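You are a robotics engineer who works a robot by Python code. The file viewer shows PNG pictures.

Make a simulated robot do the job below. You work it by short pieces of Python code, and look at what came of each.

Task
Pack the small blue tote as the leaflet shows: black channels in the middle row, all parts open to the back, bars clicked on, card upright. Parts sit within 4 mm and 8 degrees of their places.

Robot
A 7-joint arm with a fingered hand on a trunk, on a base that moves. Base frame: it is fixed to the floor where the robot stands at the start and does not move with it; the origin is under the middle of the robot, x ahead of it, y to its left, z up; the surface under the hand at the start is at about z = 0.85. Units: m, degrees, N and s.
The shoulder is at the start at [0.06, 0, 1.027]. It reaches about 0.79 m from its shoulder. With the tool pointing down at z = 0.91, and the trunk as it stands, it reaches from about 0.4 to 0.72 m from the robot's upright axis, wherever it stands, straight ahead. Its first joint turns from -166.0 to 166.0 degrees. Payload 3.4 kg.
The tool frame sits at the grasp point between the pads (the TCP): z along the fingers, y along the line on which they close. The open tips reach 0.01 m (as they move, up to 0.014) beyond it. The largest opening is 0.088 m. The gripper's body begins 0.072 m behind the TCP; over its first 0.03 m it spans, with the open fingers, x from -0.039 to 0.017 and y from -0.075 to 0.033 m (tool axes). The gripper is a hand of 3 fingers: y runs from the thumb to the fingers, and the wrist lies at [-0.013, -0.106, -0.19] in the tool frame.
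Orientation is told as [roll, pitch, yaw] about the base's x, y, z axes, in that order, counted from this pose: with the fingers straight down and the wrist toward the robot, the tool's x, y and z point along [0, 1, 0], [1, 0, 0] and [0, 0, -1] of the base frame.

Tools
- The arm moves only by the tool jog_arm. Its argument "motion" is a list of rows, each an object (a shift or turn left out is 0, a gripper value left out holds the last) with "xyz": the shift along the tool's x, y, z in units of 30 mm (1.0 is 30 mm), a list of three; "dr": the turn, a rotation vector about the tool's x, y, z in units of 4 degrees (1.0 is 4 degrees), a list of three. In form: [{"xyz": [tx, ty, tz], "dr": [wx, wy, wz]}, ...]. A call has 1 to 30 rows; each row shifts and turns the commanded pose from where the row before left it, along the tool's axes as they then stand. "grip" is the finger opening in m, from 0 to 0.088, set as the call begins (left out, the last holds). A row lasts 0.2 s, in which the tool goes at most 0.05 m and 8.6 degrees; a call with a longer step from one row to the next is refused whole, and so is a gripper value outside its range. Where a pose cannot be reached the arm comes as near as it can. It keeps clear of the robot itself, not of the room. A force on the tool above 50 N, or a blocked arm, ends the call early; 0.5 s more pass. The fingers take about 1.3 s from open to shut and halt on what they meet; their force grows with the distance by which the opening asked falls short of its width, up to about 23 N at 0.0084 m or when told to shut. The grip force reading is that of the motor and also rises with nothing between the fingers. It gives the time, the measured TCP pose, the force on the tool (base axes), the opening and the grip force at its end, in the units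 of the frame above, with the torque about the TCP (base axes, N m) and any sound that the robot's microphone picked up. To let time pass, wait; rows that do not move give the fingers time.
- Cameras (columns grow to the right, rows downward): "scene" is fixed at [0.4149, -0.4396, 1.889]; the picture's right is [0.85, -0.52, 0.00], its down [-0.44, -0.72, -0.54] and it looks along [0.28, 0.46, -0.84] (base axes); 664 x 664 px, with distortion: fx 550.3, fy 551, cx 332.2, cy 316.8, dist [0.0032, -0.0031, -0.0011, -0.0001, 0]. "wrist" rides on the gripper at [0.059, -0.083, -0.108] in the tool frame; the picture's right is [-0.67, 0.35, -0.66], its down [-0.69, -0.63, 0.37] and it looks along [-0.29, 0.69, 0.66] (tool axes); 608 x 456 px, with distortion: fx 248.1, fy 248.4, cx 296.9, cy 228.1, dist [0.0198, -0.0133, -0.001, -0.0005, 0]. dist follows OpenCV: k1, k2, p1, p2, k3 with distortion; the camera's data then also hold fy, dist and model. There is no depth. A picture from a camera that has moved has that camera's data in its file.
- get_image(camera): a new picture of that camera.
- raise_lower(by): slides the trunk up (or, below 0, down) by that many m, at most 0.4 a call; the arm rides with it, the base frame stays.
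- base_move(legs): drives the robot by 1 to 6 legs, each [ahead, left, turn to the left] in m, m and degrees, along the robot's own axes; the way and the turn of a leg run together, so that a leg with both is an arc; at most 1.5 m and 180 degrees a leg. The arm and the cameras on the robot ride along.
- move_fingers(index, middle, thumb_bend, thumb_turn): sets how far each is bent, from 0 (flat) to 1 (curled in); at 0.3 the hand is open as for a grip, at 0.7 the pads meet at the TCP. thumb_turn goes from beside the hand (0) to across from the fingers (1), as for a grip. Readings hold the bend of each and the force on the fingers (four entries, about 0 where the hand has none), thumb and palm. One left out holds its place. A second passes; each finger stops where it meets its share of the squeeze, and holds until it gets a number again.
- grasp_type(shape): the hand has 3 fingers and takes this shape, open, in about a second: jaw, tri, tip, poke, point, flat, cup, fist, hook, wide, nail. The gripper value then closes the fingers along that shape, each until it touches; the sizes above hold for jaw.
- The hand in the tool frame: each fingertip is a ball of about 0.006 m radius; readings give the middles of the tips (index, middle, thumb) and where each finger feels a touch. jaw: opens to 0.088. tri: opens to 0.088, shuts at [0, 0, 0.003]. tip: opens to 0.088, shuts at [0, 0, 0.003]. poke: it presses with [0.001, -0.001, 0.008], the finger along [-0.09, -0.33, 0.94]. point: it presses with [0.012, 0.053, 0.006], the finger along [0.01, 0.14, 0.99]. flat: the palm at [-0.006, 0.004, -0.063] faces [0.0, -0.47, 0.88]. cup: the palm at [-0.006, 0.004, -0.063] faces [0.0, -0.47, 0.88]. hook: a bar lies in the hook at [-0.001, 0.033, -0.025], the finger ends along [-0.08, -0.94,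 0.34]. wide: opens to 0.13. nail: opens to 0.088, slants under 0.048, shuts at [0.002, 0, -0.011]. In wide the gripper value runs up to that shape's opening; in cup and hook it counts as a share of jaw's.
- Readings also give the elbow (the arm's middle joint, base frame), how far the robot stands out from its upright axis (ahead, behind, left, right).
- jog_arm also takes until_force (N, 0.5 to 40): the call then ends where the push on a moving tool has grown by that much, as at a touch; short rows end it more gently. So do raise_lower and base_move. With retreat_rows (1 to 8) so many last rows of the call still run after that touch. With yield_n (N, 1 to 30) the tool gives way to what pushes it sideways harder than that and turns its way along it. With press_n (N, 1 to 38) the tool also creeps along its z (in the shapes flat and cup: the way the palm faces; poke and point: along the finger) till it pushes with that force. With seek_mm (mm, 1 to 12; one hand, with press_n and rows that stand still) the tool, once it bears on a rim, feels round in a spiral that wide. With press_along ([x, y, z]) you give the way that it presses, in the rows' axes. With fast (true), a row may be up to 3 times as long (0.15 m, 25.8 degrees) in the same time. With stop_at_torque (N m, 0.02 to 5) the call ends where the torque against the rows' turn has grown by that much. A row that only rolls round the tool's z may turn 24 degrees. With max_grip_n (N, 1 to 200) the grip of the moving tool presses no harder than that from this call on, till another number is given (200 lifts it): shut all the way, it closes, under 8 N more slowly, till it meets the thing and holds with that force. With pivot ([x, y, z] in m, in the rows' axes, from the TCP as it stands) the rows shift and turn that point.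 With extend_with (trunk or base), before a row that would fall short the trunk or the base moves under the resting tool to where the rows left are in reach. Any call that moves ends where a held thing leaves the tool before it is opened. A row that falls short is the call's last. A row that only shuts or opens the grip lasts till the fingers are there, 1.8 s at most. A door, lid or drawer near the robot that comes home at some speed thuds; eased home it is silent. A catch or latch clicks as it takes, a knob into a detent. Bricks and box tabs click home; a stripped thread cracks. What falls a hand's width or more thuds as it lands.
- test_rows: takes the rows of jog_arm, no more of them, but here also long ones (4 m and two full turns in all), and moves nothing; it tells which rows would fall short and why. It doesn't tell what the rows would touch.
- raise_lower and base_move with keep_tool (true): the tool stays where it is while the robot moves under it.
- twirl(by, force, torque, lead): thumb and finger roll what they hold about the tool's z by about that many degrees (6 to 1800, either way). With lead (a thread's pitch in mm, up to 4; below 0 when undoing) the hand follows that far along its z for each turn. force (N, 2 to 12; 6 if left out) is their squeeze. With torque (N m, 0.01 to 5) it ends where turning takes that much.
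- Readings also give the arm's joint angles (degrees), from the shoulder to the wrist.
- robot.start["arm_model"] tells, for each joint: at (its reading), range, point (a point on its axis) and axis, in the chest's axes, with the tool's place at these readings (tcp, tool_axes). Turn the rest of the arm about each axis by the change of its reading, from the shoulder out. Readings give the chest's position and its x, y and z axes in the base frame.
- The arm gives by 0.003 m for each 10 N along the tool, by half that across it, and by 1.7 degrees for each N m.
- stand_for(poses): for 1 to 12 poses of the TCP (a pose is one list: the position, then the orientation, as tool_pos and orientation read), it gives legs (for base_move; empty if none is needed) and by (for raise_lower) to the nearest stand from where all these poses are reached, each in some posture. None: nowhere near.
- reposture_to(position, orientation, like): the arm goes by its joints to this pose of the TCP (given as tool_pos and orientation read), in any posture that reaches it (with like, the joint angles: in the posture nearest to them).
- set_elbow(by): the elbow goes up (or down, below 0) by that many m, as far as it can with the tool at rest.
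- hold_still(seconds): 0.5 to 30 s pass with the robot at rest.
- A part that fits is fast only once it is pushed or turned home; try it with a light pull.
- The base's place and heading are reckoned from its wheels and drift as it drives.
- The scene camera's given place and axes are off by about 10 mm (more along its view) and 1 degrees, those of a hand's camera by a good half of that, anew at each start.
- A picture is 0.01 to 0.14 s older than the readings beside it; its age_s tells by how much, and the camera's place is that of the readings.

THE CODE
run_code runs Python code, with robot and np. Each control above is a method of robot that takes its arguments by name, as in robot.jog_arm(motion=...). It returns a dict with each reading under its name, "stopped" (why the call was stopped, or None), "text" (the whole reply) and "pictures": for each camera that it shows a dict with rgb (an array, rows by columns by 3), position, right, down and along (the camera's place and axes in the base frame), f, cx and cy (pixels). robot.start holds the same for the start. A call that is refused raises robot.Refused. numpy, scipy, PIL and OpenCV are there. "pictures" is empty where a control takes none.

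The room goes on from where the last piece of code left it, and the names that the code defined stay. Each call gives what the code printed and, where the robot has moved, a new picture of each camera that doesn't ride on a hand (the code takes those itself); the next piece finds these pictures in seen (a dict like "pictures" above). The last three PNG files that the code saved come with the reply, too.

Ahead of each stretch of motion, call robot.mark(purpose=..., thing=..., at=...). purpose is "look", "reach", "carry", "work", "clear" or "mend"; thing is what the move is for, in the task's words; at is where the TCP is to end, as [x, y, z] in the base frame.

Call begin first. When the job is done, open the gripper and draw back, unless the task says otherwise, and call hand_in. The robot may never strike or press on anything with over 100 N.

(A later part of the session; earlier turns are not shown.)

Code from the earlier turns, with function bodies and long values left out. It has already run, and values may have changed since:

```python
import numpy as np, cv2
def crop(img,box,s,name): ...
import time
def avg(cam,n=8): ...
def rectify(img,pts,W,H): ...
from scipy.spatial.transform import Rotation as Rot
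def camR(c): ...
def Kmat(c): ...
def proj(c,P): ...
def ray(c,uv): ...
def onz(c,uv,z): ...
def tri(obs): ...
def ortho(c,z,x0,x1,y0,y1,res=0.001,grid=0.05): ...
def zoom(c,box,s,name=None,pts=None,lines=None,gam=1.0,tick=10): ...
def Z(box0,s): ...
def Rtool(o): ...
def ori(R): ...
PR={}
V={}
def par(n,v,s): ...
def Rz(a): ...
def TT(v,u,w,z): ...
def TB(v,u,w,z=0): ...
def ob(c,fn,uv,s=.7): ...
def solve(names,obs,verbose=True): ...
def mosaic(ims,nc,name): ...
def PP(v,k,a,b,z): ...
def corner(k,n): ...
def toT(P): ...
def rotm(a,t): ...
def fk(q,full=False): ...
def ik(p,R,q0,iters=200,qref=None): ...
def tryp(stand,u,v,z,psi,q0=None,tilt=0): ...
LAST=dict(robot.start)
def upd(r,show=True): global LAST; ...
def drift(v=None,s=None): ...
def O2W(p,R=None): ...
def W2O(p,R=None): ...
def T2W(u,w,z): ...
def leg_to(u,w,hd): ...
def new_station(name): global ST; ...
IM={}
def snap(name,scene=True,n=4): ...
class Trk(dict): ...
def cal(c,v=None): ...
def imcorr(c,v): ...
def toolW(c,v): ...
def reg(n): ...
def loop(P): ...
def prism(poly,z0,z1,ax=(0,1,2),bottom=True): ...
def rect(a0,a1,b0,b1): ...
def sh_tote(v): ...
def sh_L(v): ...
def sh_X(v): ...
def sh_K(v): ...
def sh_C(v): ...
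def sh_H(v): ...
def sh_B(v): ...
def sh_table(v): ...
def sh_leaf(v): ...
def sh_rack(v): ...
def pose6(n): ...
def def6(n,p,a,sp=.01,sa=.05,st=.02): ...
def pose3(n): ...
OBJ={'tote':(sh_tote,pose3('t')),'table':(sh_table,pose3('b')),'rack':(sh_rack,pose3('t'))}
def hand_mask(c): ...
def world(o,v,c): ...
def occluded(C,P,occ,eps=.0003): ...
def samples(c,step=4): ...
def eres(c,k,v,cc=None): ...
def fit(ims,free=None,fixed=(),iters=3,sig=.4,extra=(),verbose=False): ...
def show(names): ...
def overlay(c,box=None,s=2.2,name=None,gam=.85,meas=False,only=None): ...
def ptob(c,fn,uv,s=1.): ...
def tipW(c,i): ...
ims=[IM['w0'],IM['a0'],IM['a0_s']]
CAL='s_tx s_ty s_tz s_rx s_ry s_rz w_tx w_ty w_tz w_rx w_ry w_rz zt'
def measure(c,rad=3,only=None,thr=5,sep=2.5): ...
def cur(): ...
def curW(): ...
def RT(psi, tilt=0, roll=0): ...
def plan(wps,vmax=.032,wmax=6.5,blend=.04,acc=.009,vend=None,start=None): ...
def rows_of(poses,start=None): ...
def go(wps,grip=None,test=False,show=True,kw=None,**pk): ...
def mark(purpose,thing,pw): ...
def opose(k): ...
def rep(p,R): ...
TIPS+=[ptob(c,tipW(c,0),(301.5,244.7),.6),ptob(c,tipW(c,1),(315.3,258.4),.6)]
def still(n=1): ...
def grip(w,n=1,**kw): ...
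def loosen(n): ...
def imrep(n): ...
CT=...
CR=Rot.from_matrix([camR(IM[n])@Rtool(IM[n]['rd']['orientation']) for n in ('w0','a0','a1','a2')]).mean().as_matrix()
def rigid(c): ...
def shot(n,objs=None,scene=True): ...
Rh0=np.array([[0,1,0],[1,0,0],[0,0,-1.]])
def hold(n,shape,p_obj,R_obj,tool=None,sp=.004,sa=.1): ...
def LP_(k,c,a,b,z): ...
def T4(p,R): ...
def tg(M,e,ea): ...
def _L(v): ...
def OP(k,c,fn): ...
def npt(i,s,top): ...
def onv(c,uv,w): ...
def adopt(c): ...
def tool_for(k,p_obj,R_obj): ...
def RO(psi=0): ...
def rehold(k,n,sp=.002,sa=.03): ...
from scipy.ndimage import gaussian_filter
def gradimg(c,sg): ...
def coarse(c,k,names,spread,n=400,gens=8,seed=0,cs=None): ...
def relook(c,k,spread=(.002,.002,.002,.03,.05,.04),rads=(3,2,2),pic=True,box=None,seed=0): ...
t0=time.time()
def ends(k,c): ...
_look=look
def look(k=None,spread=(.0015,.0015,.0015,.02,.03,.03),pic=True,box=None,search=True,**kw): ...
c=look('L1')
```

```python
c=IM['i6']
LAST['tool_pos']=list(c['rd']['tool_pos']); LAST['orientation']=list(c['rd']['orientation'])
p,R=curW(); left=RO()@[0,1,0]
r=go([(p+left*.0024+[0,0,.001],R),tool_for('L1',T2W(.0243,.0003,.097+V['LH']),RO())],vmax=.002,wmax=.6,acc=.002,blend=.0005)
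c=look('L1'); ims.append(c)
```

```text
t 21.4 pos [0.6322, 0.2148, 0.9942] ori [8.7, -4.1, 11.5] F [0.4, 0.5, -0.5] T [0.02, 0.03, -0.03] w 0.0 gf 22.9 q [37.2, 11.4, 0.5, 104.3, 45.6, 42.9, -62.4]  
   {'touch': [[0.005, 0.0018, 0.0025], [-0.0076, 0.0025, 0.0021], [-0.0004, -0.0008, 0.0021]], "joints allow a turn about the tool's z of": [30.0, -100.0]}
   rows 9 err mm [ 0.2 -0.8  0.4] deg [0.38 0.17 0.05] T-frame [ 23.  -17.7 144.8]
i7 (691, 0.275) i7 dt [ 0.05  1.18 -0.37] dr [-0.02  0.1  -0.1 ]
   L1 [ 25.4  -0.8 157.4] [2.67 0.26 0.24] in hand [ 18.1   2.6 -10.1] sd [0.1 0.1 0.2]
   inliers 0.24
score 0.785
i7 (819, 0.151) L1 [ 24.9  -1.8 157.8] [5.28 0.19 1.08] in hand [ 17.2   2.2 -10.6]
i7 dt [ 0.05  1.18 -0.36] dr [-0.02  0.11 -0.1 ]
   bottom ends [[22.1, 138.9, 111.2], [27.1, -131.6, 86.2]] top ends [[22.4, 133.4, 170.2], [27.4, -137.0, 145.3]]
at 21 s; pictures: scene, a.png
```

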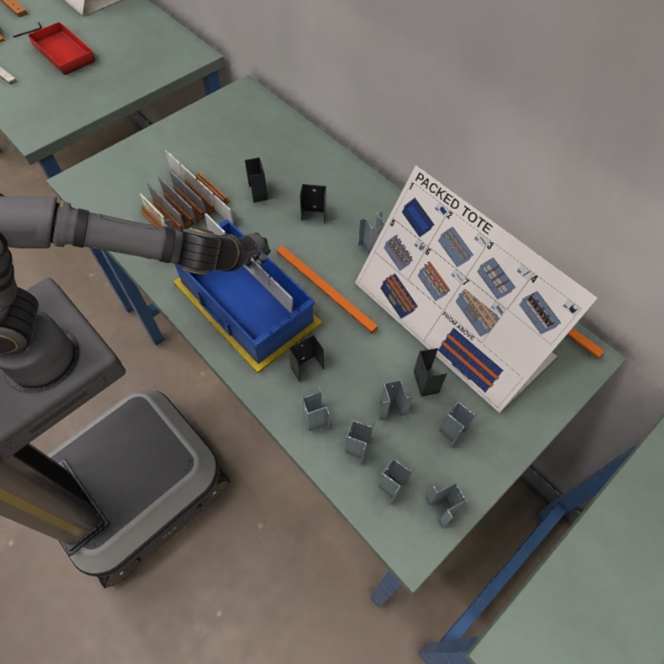

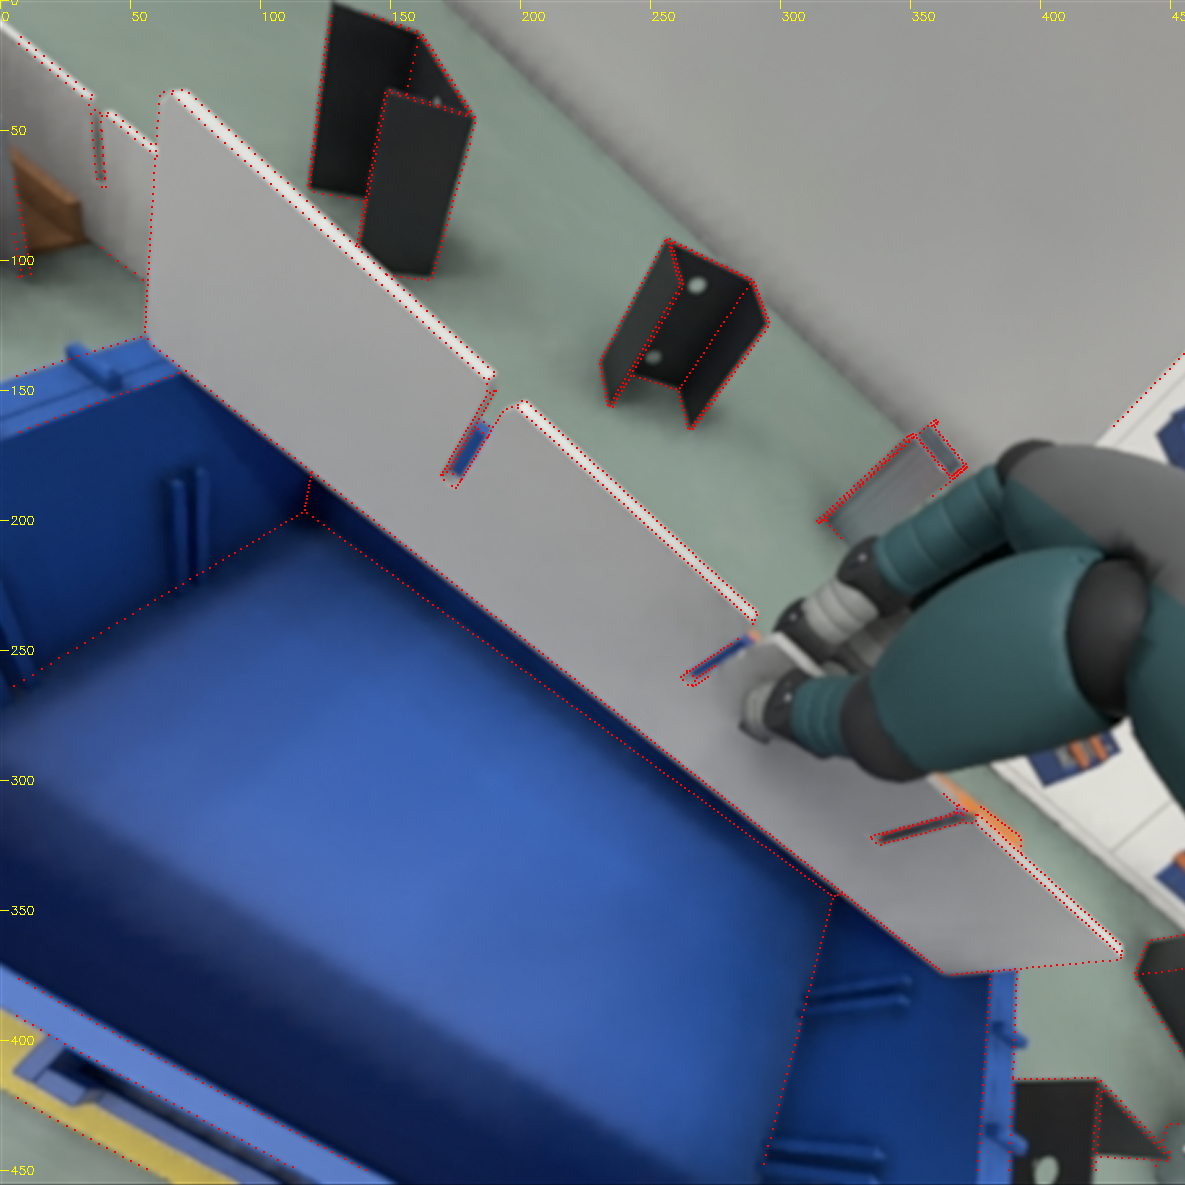

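```python
def gfit(names=None,rad=2,it=2,**kw):
    L=[IM[n] for n in names] if names else ims
    L=L+[IM[c['nm']+'_s'] for c in L if c['f']<400 and IM[c['nm']+'_s'].get('M') and c['nm']!='a0']
    for i in range(it):
        for c in L:
            if c['f']<400 or c['nm']=='a0_s': measure(c,rad)
        o=fit(L,extra=TIPS,iters=2,**kw)
    return o
t0=time.time(); print(gfit(),time.time()-t0); show(CAL); show('A_x A_y A_a tx ty ta Lo Wo H tw lip fl LL LH LP LN')
for c in ims:
    if c['f']<400: imrep(c['nm']); print('      chest',c['rd']['chest position'],'cam-vs-tool',((c['raw'][0]-c['raw'][1].T@CR@CT-c['raw'][2])*1000).round(1))
for n in ('a3','i4','i5','i6','i7'): ends('L1',IM[n])
```

```text
(10047, 0.135) 9.292012214660645
s_tx=-1.89(1.38) s_ty=2.51(1.21) s_tz=8.64(1.30) s_rx=0.80(0.05) s_ry=-0.37(0.07) s_rz=0.14(0.09) w_tx=-4.92(0.28) w_ty=2.54(0.29) w_tz=-3.56(0.63) w_rx=0.70(0.05) w_ry=-0.08(0.04) w_rz=0.15(0.05) zt=848.84(0.52)
A_x=1.69(0.65) A_y=7.39(0.84) A_a=-0.07(0.09) tx=608.23(0.69) ty=233.88(0.62) ta=10.88(0.10) Lo=140.69(0.17) Wo=76.10(0.10) H=100.02(0.22) tw=3.60(0.03) lip=7.98(0.07) fl=4.57(0.28) LL=271.85(0.33) LH=59.49(0.16) LP=68.97(0.08) LN=3.81(0.04)
w0 dt [ 0.02  0.03 -0.03] dr [ 0.07 -0.03  0.01]
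      chest [-0.0003, 0.0013, 1.0269] cam-vs-tool [-0.3  0.2  0.9]
a0 dt [ 0.13 -0.25  0.36] dr [-0.    0.02  0.13]
      chest [0.1219, 0.3018, 1.0267] cam-vs-tool [ 0.4  0.3 -0. ]
a1 dt [-0.37 -0.05 -0.16] dr [ 0.02 -0.01 -0.01]
      chest [0.1222, 0.3018, 1.0267] cam-vs-tool [ 0.4  0.  -1.2]
a2 dt [ 0.3   0.01 -0.15] dr [ 0.01 -0.04 -0.01]
      chest [0.1222, 0.3018, 1.0267] cam-vs-tool [-0.5 -0.4  0.4]
a3 dt [ 0.09 -0.54 -0.03] dr [-0.   -0.06 -0.01]
      chest [0.1218, 0.3002, 1.0265] cam-vs-tool [-1.1 -1.9  0.4]
i4 dt [-0.26 -0.36  0.41] dr [-0.07  0.09  0.05]
      chest [0.1217, 0.3001, 1.0265] cam-vs-tool [ 1.1 -0.6 -0.7]
i5 dt [-0.11 -0.23  0.01] dr [-0.06 -0.08 -0.07]
      chest [0.1217, 0.3004, 1.0265] cam-vs-tool [ 1.3 -1.1  0.3]
i6 dt [0.07 0.86 0.04] dr [ 0.03  0.04 -0.03]
      chest [0.1216, 0.3006, 1.0265] cam-vs-tool [ 0.3 -0.5  0.8]
i7 dt [ 0.14  0.57 -0.43] dr [-0.02  0.08 -0.05]
      chest [0.1219, 0.3001, 1.0265] cam-vs-tool [ 1.2 -1.   0.3]
   bottom ends [[23.7, 133.0, 110.2], [22.8, -138.7, 118.0]] top ends [[28.0, 134.7, 169.6], [27.1, -137.0, 177.3]]
   bottom ends [[21.3, 136.6, 103.7], [23.3, -135.2, 105.5]] top ends [[21.4, 137.0, 163.2], [23.4, -134.8, 165.0]]
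   bottom ends [[24.1, 134.9, 84.3], [23.0, -136.6, 98.4]] top ends [[23.9, 138.0, 143.7], [22.8, -133.5, 157.8]]
   bottom ends [[26.2, 134.6, 80.5], [23.1, -136.7, 98.6]] top ends [[26.3, 138.5, 139.9], [23.2, -132.7, 157.9]]
   bottom ends [[22.0, 139.1, 111.3], [27.4, -131.5, 86.3]] top ends [[22.3, 133.7, 170.5], [27.7, -137.0, 145.5]]
at 21 s; pictures: none, as the robot has not moved
```

```python
def ROr(psi=0,roll=0,pitch=0): return RO(psi)@Rot.from_euler('xy',[roll,pitch],degrees=True).as_matrix()
def botpose(u,w,z,R,H): return T2W(u,w,z)+R@[0,0,H],R
adopt(IM['i7'])
r=go([tool_for('L1',*botpose(.0243,.0003,.0985,ROr(0,.8),V['LH']))],vmax=.003,wmax=1,acc=.002)
c=look('L1'); ims.append(c)
```

```text
t 22.8 pos [0.6316, 0.2157, 0.9952] ori [4.4, -4.4, 10.7] F [0.5, 0.1, -0.3] T [0.0, 0.03, 0.01] w 0.0 gf 22.8 q [35.6, 8.9, 0.6, 107.0, 42.9, 37.9, -61.2]  
   {'touch': [[0.0052, 0.0017, 0.0035], [-0.0077, 0.0023, 0.0019], [0.0, -0.0014, 0.0025]], "joints allow a turn about the tool's z of": [20.0, -110.0]}
   rows 6 err mm [-0.4  0.8  0.1] deg [ 0.21 -0.13  0.09] T-frame [ 22.4 -15.9 146.4]
i8 (823, 0.107) i8 dt [-0.17  0.37  0.07] dr [ 0.05  0.06 -0.01]
   L1 [ 24.1  -0.3 157.2] [ 1.1  -0.08  0.08] in hand [ 17.    2.5 -10.3] sd [0.1 0.1 0.1]
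   inliers 0.90
   bottom ends [[24.0, 136.8, 100.3], [24.4, -135.0, 95.1]] top ends [[23.9, 135.6, 159.8], [24.3, -136.2, 154.6]]
at 23 s; pictures: scene, a.png
```

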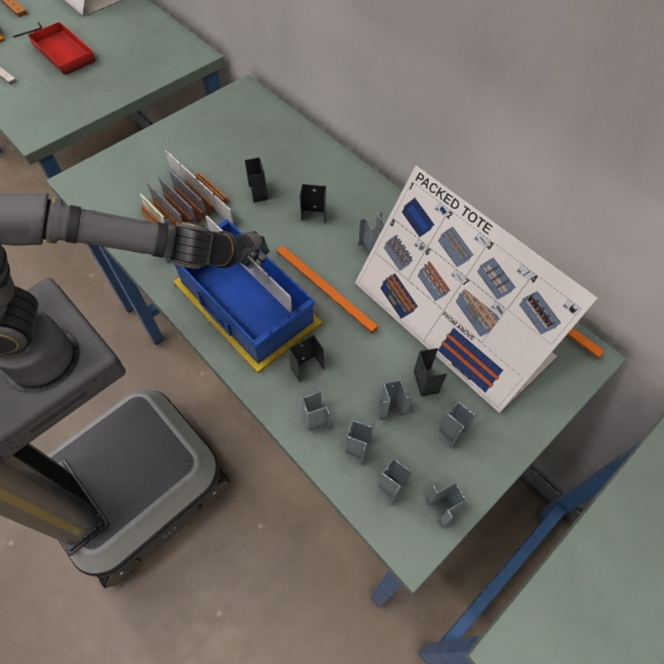

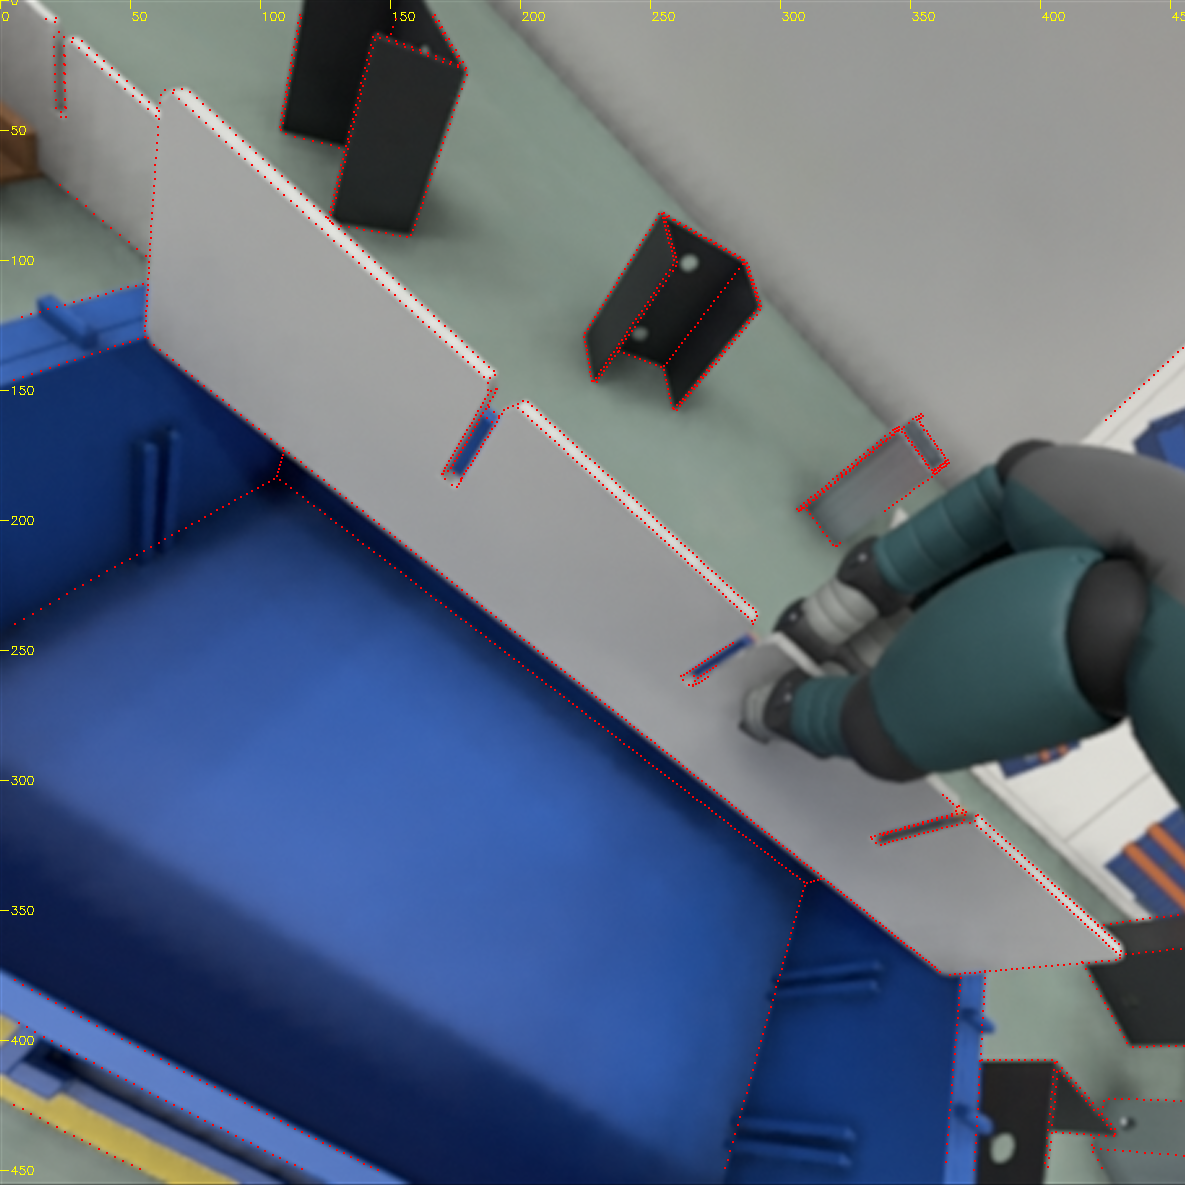

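```python
r=go([tool_for('L1',*botpose(.0243,.0002,.097,ROr(0,.2),V['LH'])),tool_for('L1',*botpose(.0243,.0002,.086,ROr(0,0),V['LH']))],vmax=.003,wmax=.5,acc=.002,blend=.001,kw=dict(until_force=3))
c=look('L1'); ims.append(c)
```

```text
t 24.6 pos [0.632, 0.215, 0.9845] ori [3.6, -4.4, 10.3] F [-0.2, 0.0, -1.0] T [0.0, -0.02, 0.01] w 0.0 gf 23.6 q [35.4, 9.2, 0.9, 108.5, 43.8, 35.4, -62.4]  
   {'touch': [[0.0048, 0.0017, 0.0027], [-0.008, 0.0021, 0.0021], [-0.0006, -0.0007, 0.0034]], "joints allow a turn about the tool's z of": [20.0, -110.0]}
   rows 7 err mm [ 0.1 -0.5  1.6] deg [ 0.32 -0.1  -0.39] T-frame [ 22.6 -16.6 135.7]
i9 (860, 0.124) i9 dt [-0.02  0.47 -0.25] dr [-0.    0.05 -0.  ]
   L1 [ 24.5   0.2 146.9] [ 0.3  -0.21 -0.31] in hand [ 17.    2.4 -10.4] sd [0.1 0.1 0.1]
   inliers 0.92
   bottom ends [[25.4, 136.5, 88.1], [24.0, -135.4, 86.7]] top ends [[25.2, 136.2, 147.6], [23.7, -135.7, 146.2]]
at 25 s; pictures: scene, a.png
```

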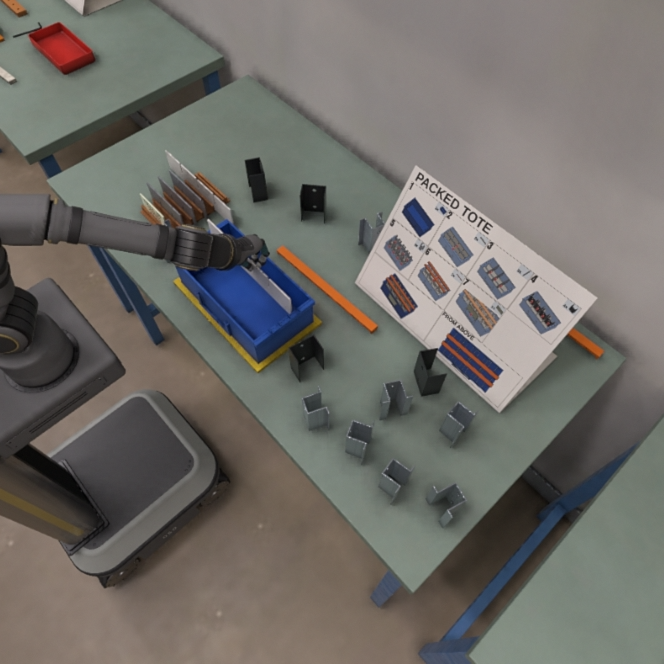

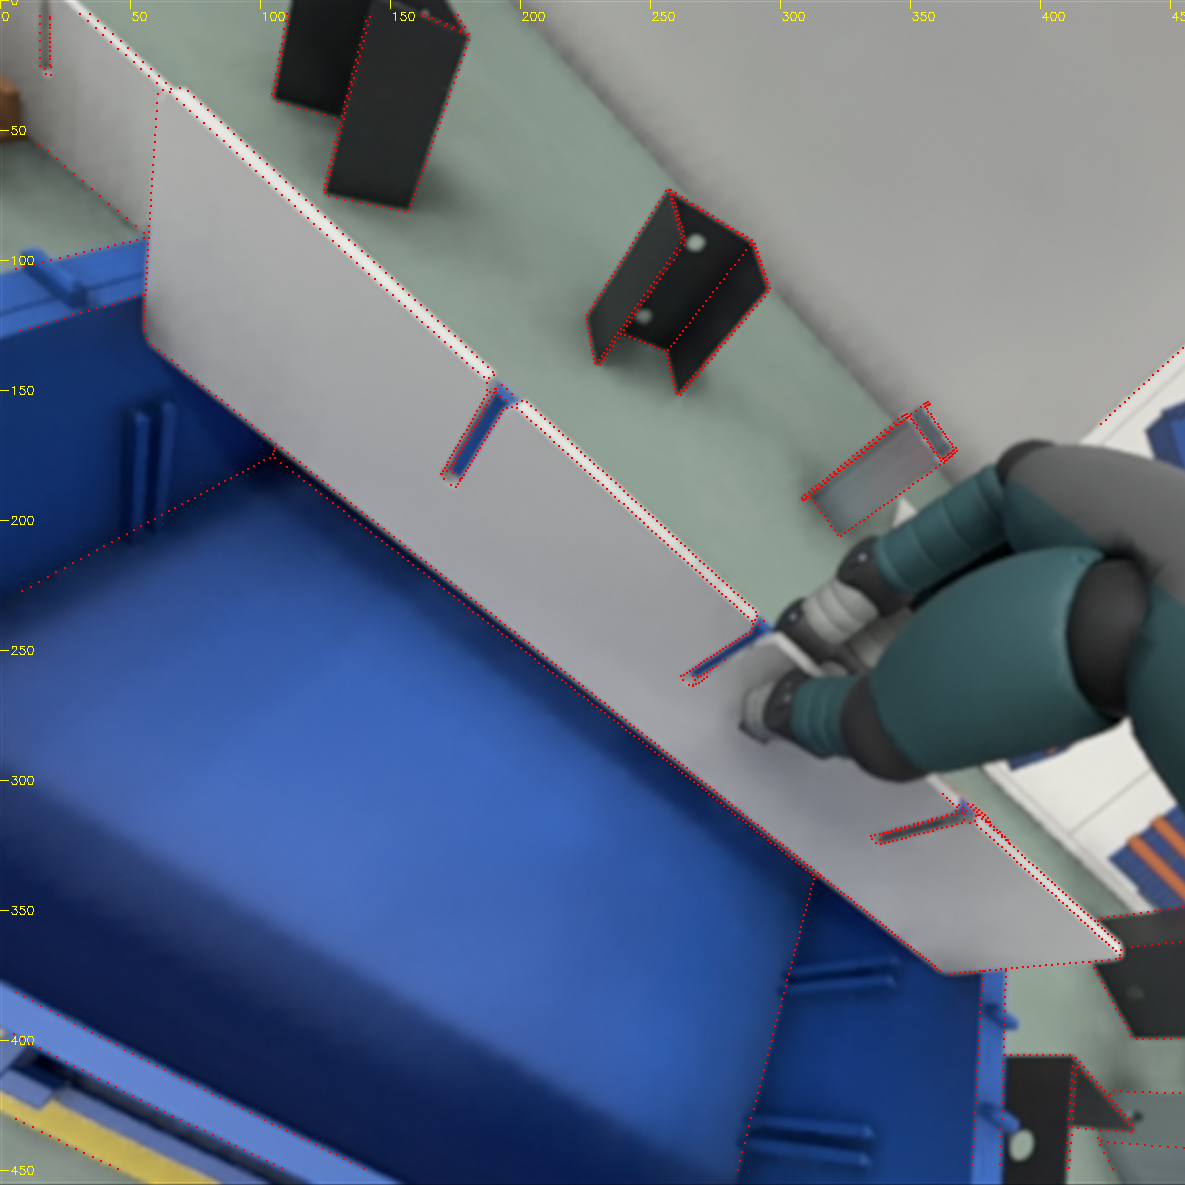

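```python
r=go([tool_for('L1',*botpose(.0242,.0002,.0695,ROr(-.1,.1),V['LH']))],vmax=.004,wmax=.5,acc=.002,kw=dict(until_force=3))
c=look('L1'); ims.append(c)
mosaic([overlay(c,(25,100,95,190),9,gam=.6),overlay(c,(320,345,390,435),9,gam=.6)],2,'b.png')
```

```text
t 26.4 pos [0.6311, 0.2162, 0.9656] ori [3.2, -4.1, 10.8] F [0.6, -0.3, 0.5] T [0.01, -0.01, 0.02] w 0.0 gf 23.0 q [35.9, 10.7, 1.5, 110.2, 46.3, 33.2, -66.4]  
   {'touch': [[0.0049, 0.0008, 0.0026], [-0.0085, 0.0014, 0.0024], [0.0001, -0.0005, 0.0035]], "joints allow a turn about the tool's z of": [20.0, -120.0]}
   rows 7 err mm [-0.7  0.9 -0.7] deg [-0.19  0.02  0.3 ] T-frame [ 22.  -15.3 116.8]
i10 (844, 0.259) i10 dt [-0.03  0.18 -0.14] dr [-0.04  0.06 -0.03]
   L1 [ 23.9  -0.2 128.2] [0.74 0.33 1.29] in hand [ 16.6   2.8 -10.6] sd [0.1 0.1 0.1]
   inliers 0.34
score 0.797
i10 (906, 0.127) L1 [ 22.8   0.1 127.9] [ 0.51 -0.21  1.8 ] in hand [ 16.9   1.7 -10.5]
i10 dt [-0.02  0.17 -0.15] dr [-0.03  0.06 -0.03]
   bottom ends [[18.7, 136.5, 69.7], [27.3, -135.2, 67.3]] top ends [[18.5, 135.9, 129.1], [27.1, -135.8, 126.8]]
at 26 s; pictures: scene, a.png, b.png
```

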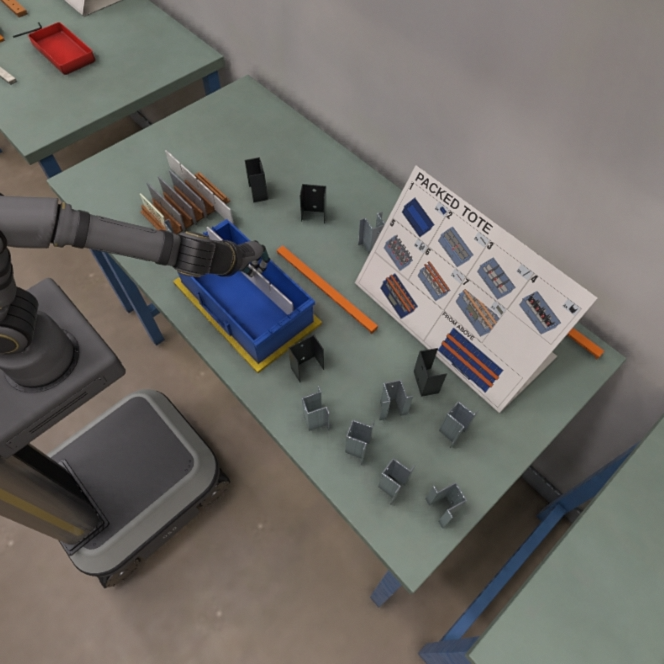

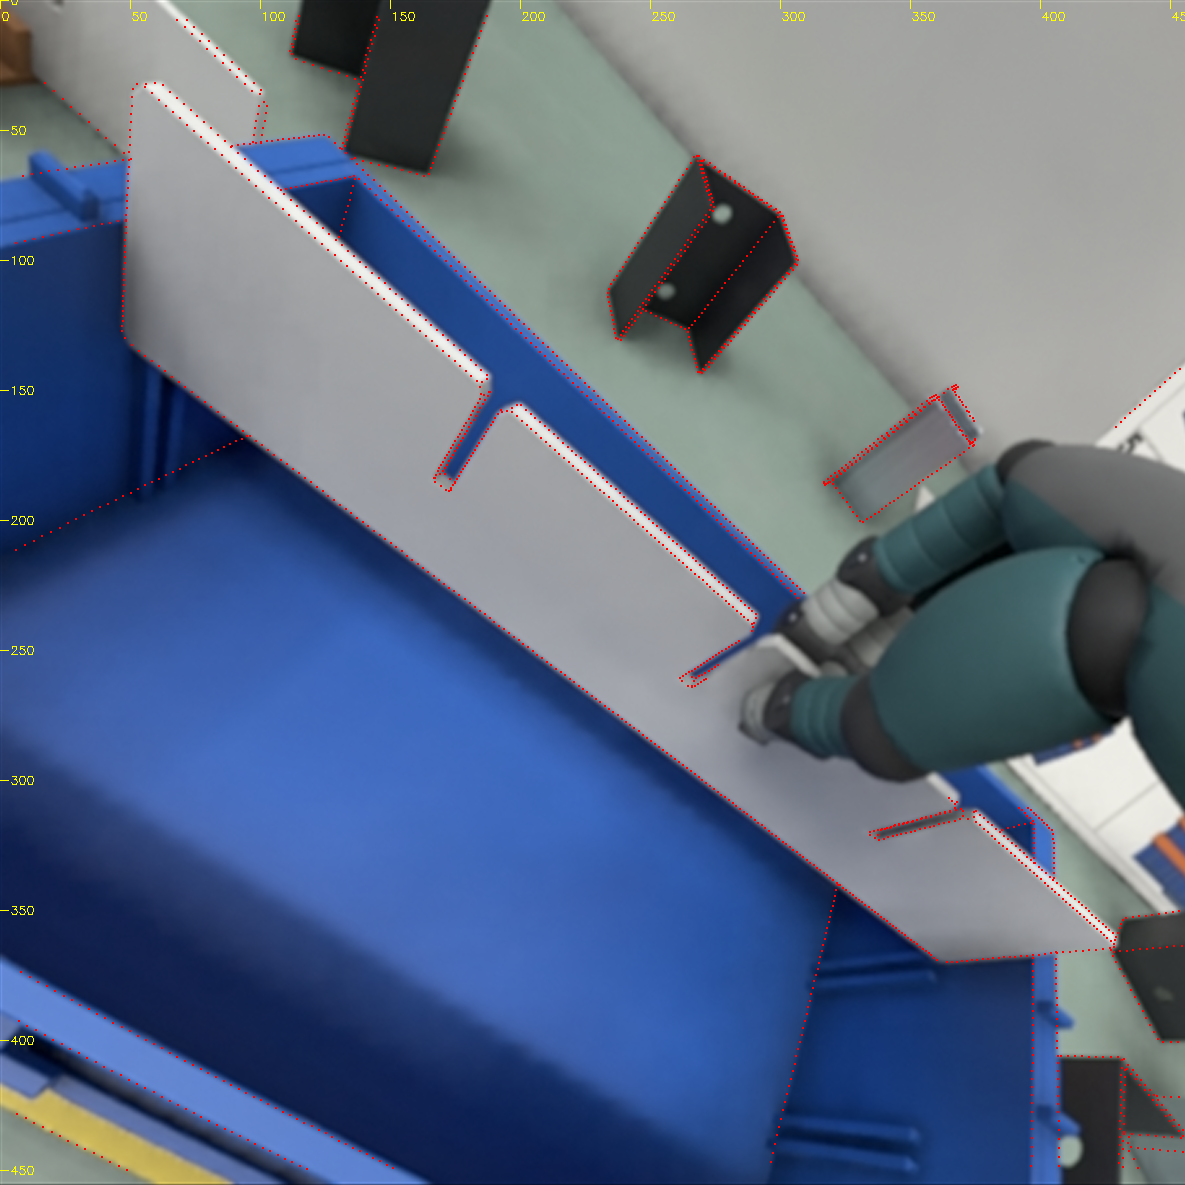

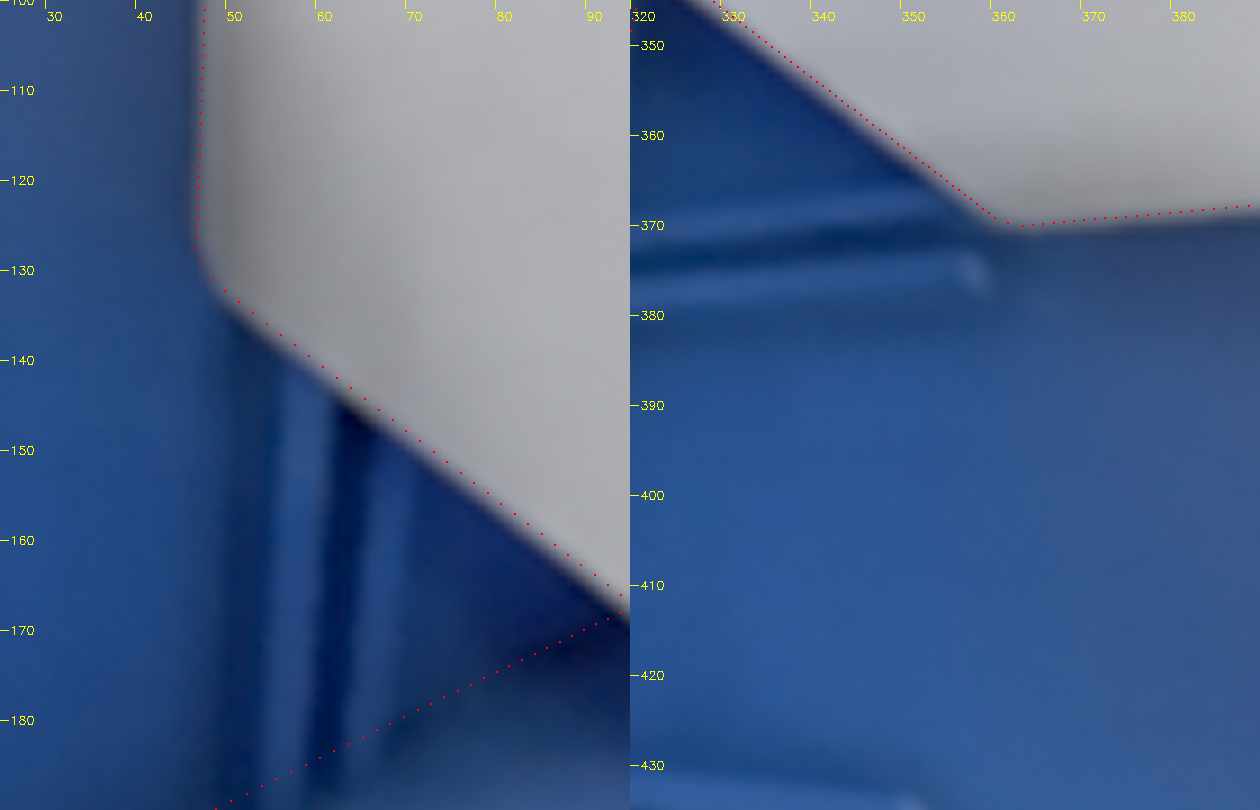

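```python
for n in ('a3','i4','i5','i6','i7','i8','i9','i10'):
    c=IM[n]; a,B=c['objs']['L1'][1].rel(V); print(n,(np.array(c['rd']['fingertips'])*1000).round(1).tolist(),c['rd']['finger forces'],Rot.from_matrix(Rh0.T@B).as_euler('xyz',degrees=True).round(2),(a*1000).round(1))
mosaic([zoom(cal(IM[n]),(260,210,360,300),7,gam=.8) for n in ('i9','i10')],2,'a.png')
mosaic([overlay(IM[n+'_s'],(190,215,310,335),6,gam=.8,only=['L1']) for n in ('i9','i10')],2,'b.png')
```

```text
a3 [[5.3, 4.7, 2.8], [-7.5, 4.7, 3.3], [0.9, -4.6, 1.9]] [14.7, 6.6, 0.0, 0.1, 21.4, 0.0] [-1.9   4.25 -0.22] [ 16.8   2.6 -10.8]
i4 [[5.3, 4.7, 2.8], [-7.5, 4.7, 3.3], [0.9, -4.6, 1.9]] [14.8, 6.7, 0.0, 0.1, 21.4, 0.1] [-2.08  4.34 -0.24] [ 16.8   2.7 -10.7]
i5 [[5.3, 4.7, 2.8], [-7.8, 5.2, 2.1], [0.9, -4.6, 1.9]] [14.3, 7.6, 0.0, 0.1, 21.6, 0.0] [-4.95  3.82 -0.35] [17.8  2.4 -9.9]
i6 [[5.3, 4.7, 2.8], [-7.8, 5.2, 2.1], [0.9, -4.6, 1.9]] [14.6, 7.6, 0.0, 0.1, 22.1, 0.0] [-8.36  4.08 -1.11] [18.6  2.7 -9. ]
i7 [[5.3, 4.7, 2.8], [-7.8, 5.2, 2.1], [0.1, -5.8, 2.4]] [14.8, 7.2, 0.2, 0.0, 22.0, 0.1] [-3.41  4.24  0.02] [ 17.    2.5 -10.3]
i8 [[5.3, 4.7, 2.8], [-7.8, 5.2, 2.1], [0.1, -5.8, 2.4]] [14.8, 7.1, 0.0, 0.1, 22.0, 0.1] [-3.29  4.25 -0.01] [ 17.    2.5 -10.3]
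i9 [[4.8, 4.3, 2.4], [-7.8, 5.2, 2.1], [0.1, -5.8, 2.4]] [15.0, 6.8, 0.0, 0.0, 21.8, 0.1] [-3.27  4.16  0.12] [ 17.    2.4 -10.4]
i10 [[4.8, 4.3, 2.4], [-8.1, 4.6, 2.8], [0.1, -5.8, 2.4]] [14.8, 6.2, 0.1, 0.0, 21.1, 0.0] [-2.53  3.96  1.74] [ 16.9   1.7 -10.5]
at 26 s; pictures: a.png, b.png
```

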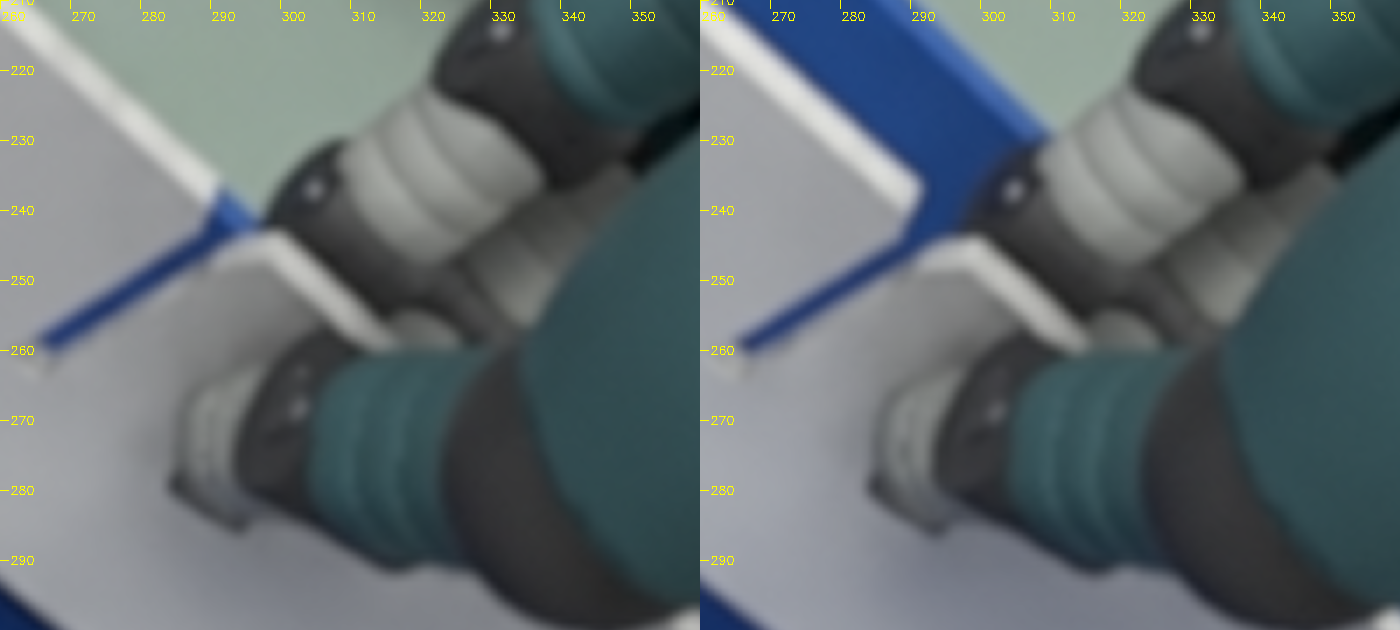

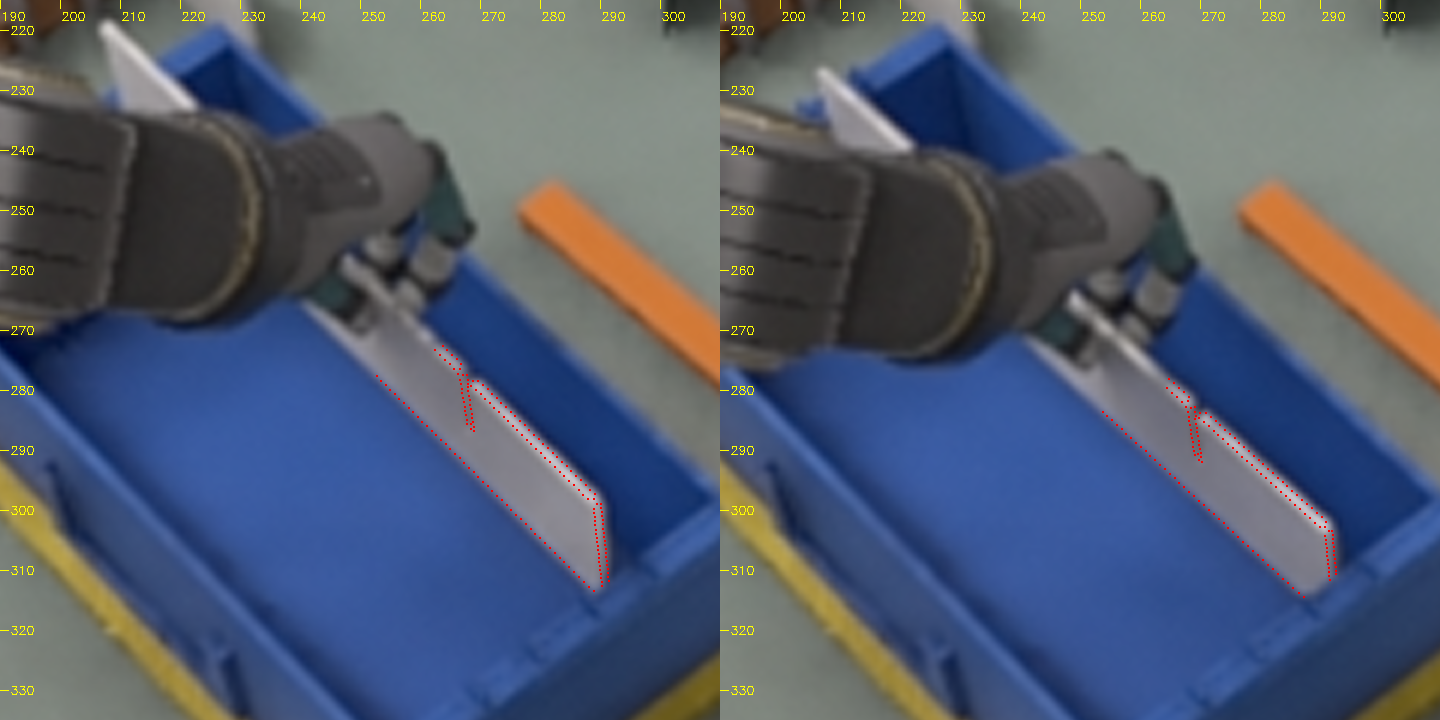

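```python
p,R=curW()
r=go([(p+RO()@[0,-.0004,.003],R)],vmax=.002,acc=.002)
rehold('L1','tmp',sp=.002); 
a,B=IM['i9']['objs']['L1'][1].rel(V); p,R=curW(); OBJ['L1']=hold('tmp',sh_L,p+R@a,R@B)
c=look('L1'); ims.append(c)
a,B=c['objs']['L1'][1].rel(V); print(Rot.from_matrix(Rh0.T@B).as_euler('xyz',degrees=True).round(2))
mosaic([overlay(c,(25,100,95,190),9,gam=.6),overlay(c,(320,345,390,435),9,gam=.6)],2,'b.png')
```

```text
t 27.2 pos [0.6313, 0.2156, 0.9686] ori [3.1, -4.0, 10.8] F [0.2, 0.2, -1.3] T [-0.03, -0.03, 0.0] w 0.0 gf 23.4 q [35.8, 10.5, 1.4, 109.8, 45.7, 33.7, -65.7]  
   {'touch': [[0.005, 0.0011, 0.0026], [-0.0086, 0.0015, 0.0029], [-0.0003, -0.0007, 0.0025]], "joints allow a turn about the tool's z of": [20.0, -120.0]}
   rows 3 err mm [0.  0.7 0.3] deg [-0.08  0.06 -0.  ] T-frame [ 22.1 -15.9 119.8]
i11 (847, 0.237) i11 dt [ 0.37 -0.48 -0.15] dr [-0.04 -0.05  0.02]
   L1 [ 24.1  -0.6 131.8] [0.83 0.42 1.43] in hand [ 16.5   2.8 -10.8] sd [0.1 0.1 0.1]
   inliers 0.38
score 0.79
i11 (907, 0.129) L1 [ 23.   -0.3 131.4] [ 0.45 -0.27  1.81] in hand [ 16.8   1.7 -10.5]
i11 dt [ 0.38 -0.49 -0.17] dr [-0.04 -0.05  0.02]
   bottom ends [[18.9, 136.0, 73.0], [27.6, -135.7, 70.9]] top ends [[18.7, 135.5, 132.5], [27.3, -136.2, 130.4]]
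[-2.51  3.93  1.76]
at 27 s; pictures: scene, a.png, b.png
```

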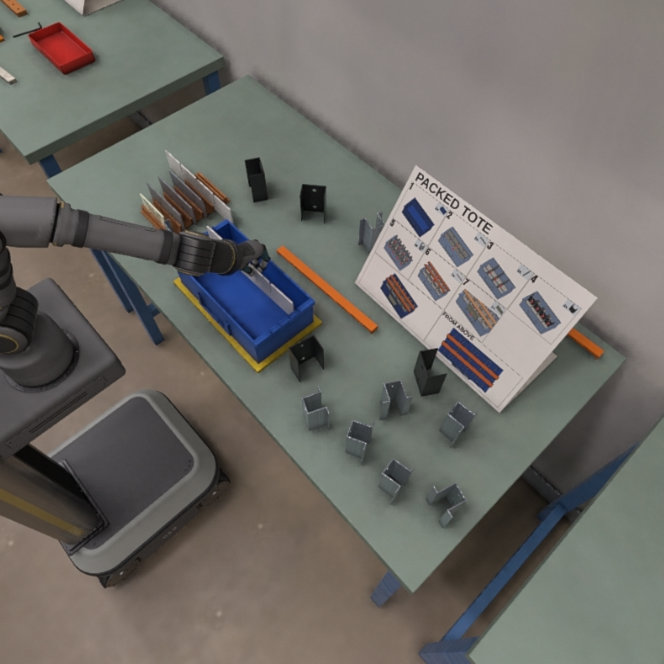

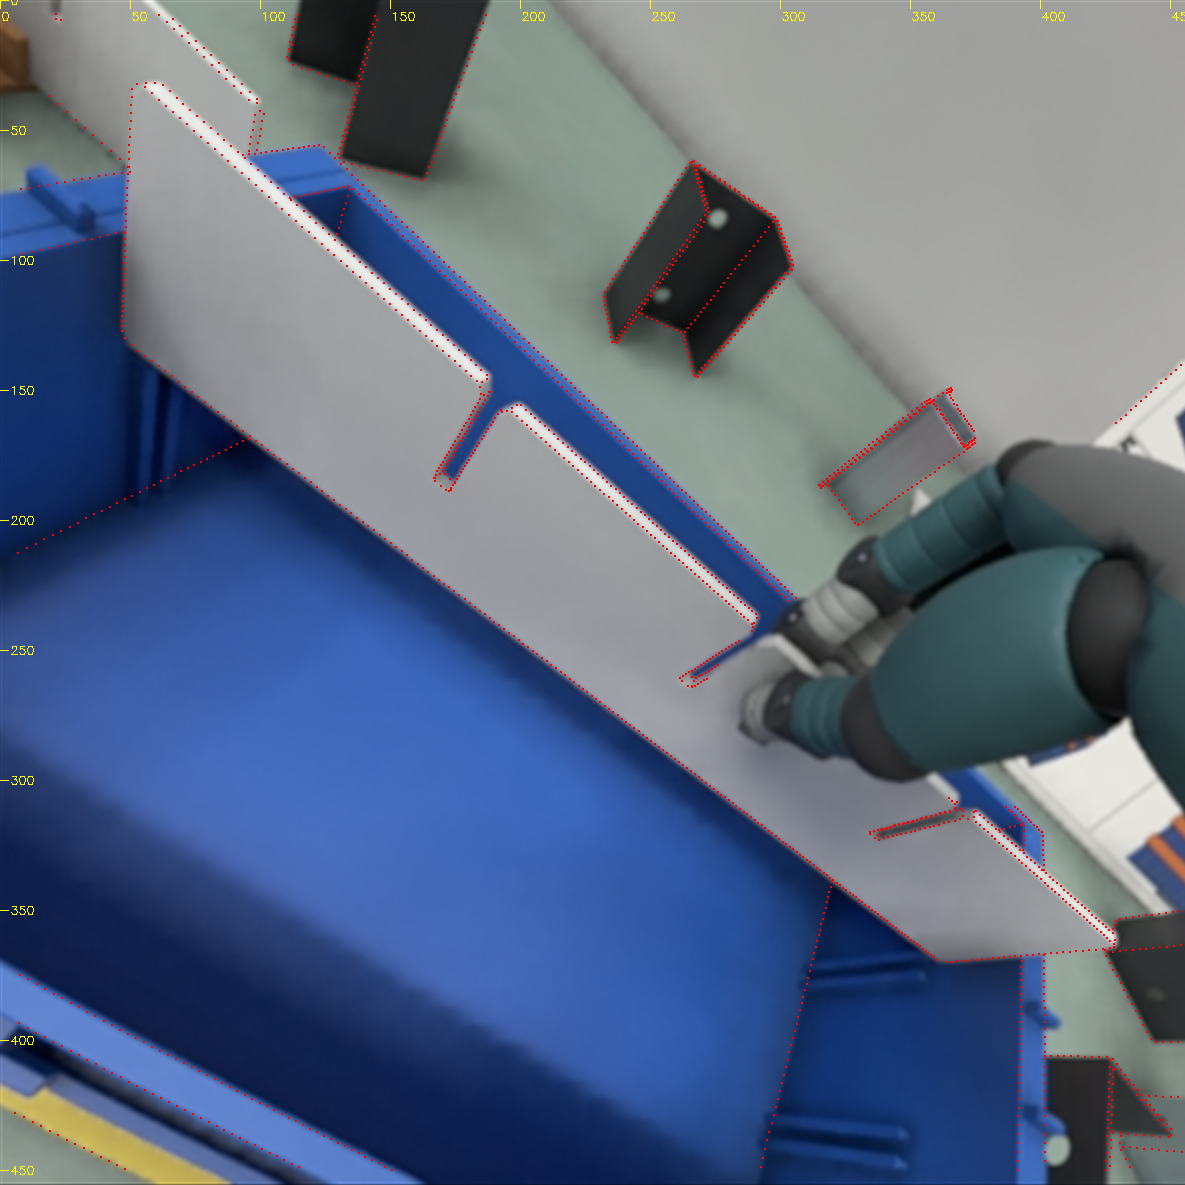

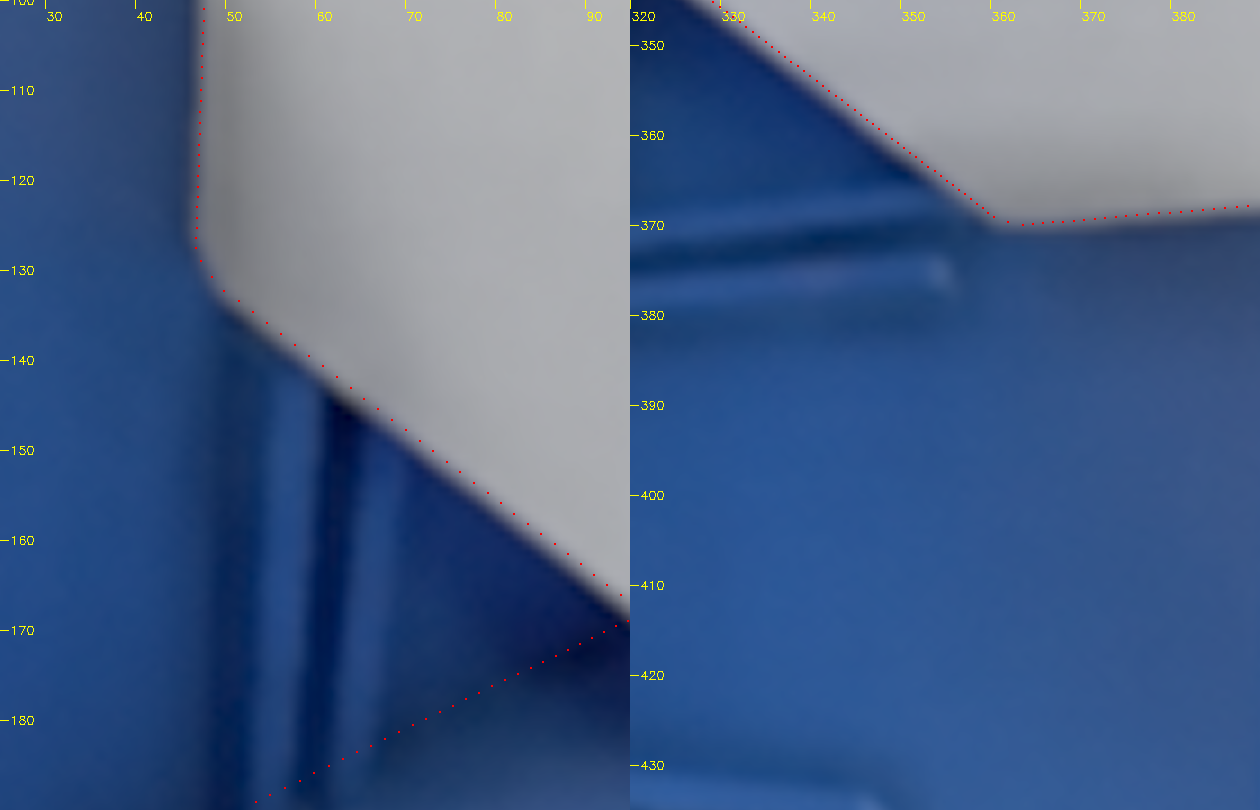

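```python
r=go([tool_for('L1',*botpose(.0242,-.0001,.0705,ROr(0,0),V['LH']))],vmax=.002,wmax=.6,acc=.002)
c=look('L1'); ims.append(c)
mosaic([overlay(c,(25,100,95,190),9,gam=.6),overlay(c,(320,345,390,435),9,gam=.6)],2,'b.png')
```

```text
t 28.1 pos [0.6334, 0.2152, 0.9679] ori [2.7, -3.9, 9.0] F [-0.5, -0.4, -0.7] T [-0.03, 0.0, 0.01] w 0.0 gf 23.3 q [34.7, 10.1, 1.1, 110.3, 44.0, 31.8, -62.5]  
   {'touch': [[0.0052, 0.0015, 0.0031], [-0.0086, 0.0023, 0.0016], [0.0, -0.0007, 0.003]], "joints allow a turn about the tool's z of": [10.0, -120.0]}
   rows 4 err mm [ 1.3 -0.   0.4] deg [ 0.07 -0.04 -0.01] T-frame [ 24.  -16.7 119.1]
i12 (916, 0.147) i12 dt [-0.05  0.35  0.22] dr [-0.03  0.   -0.03]
   L1 [ 24.7  -0.4 130.9] [ 0.2  -0.03  0.12] in hand [ 16.8   1.6 -10.5] sd [0.1 0.1 0.1]
   inliers 0.91
   bottom ends [[24.5, 135.7, 71.9], [25.0, -136.1, 70.9]] top ends [[24.4, 135.5, 131.4], [25.0, -136.3, 130.4]]
at 28 s; pictures: scene, a.png, b.png
```

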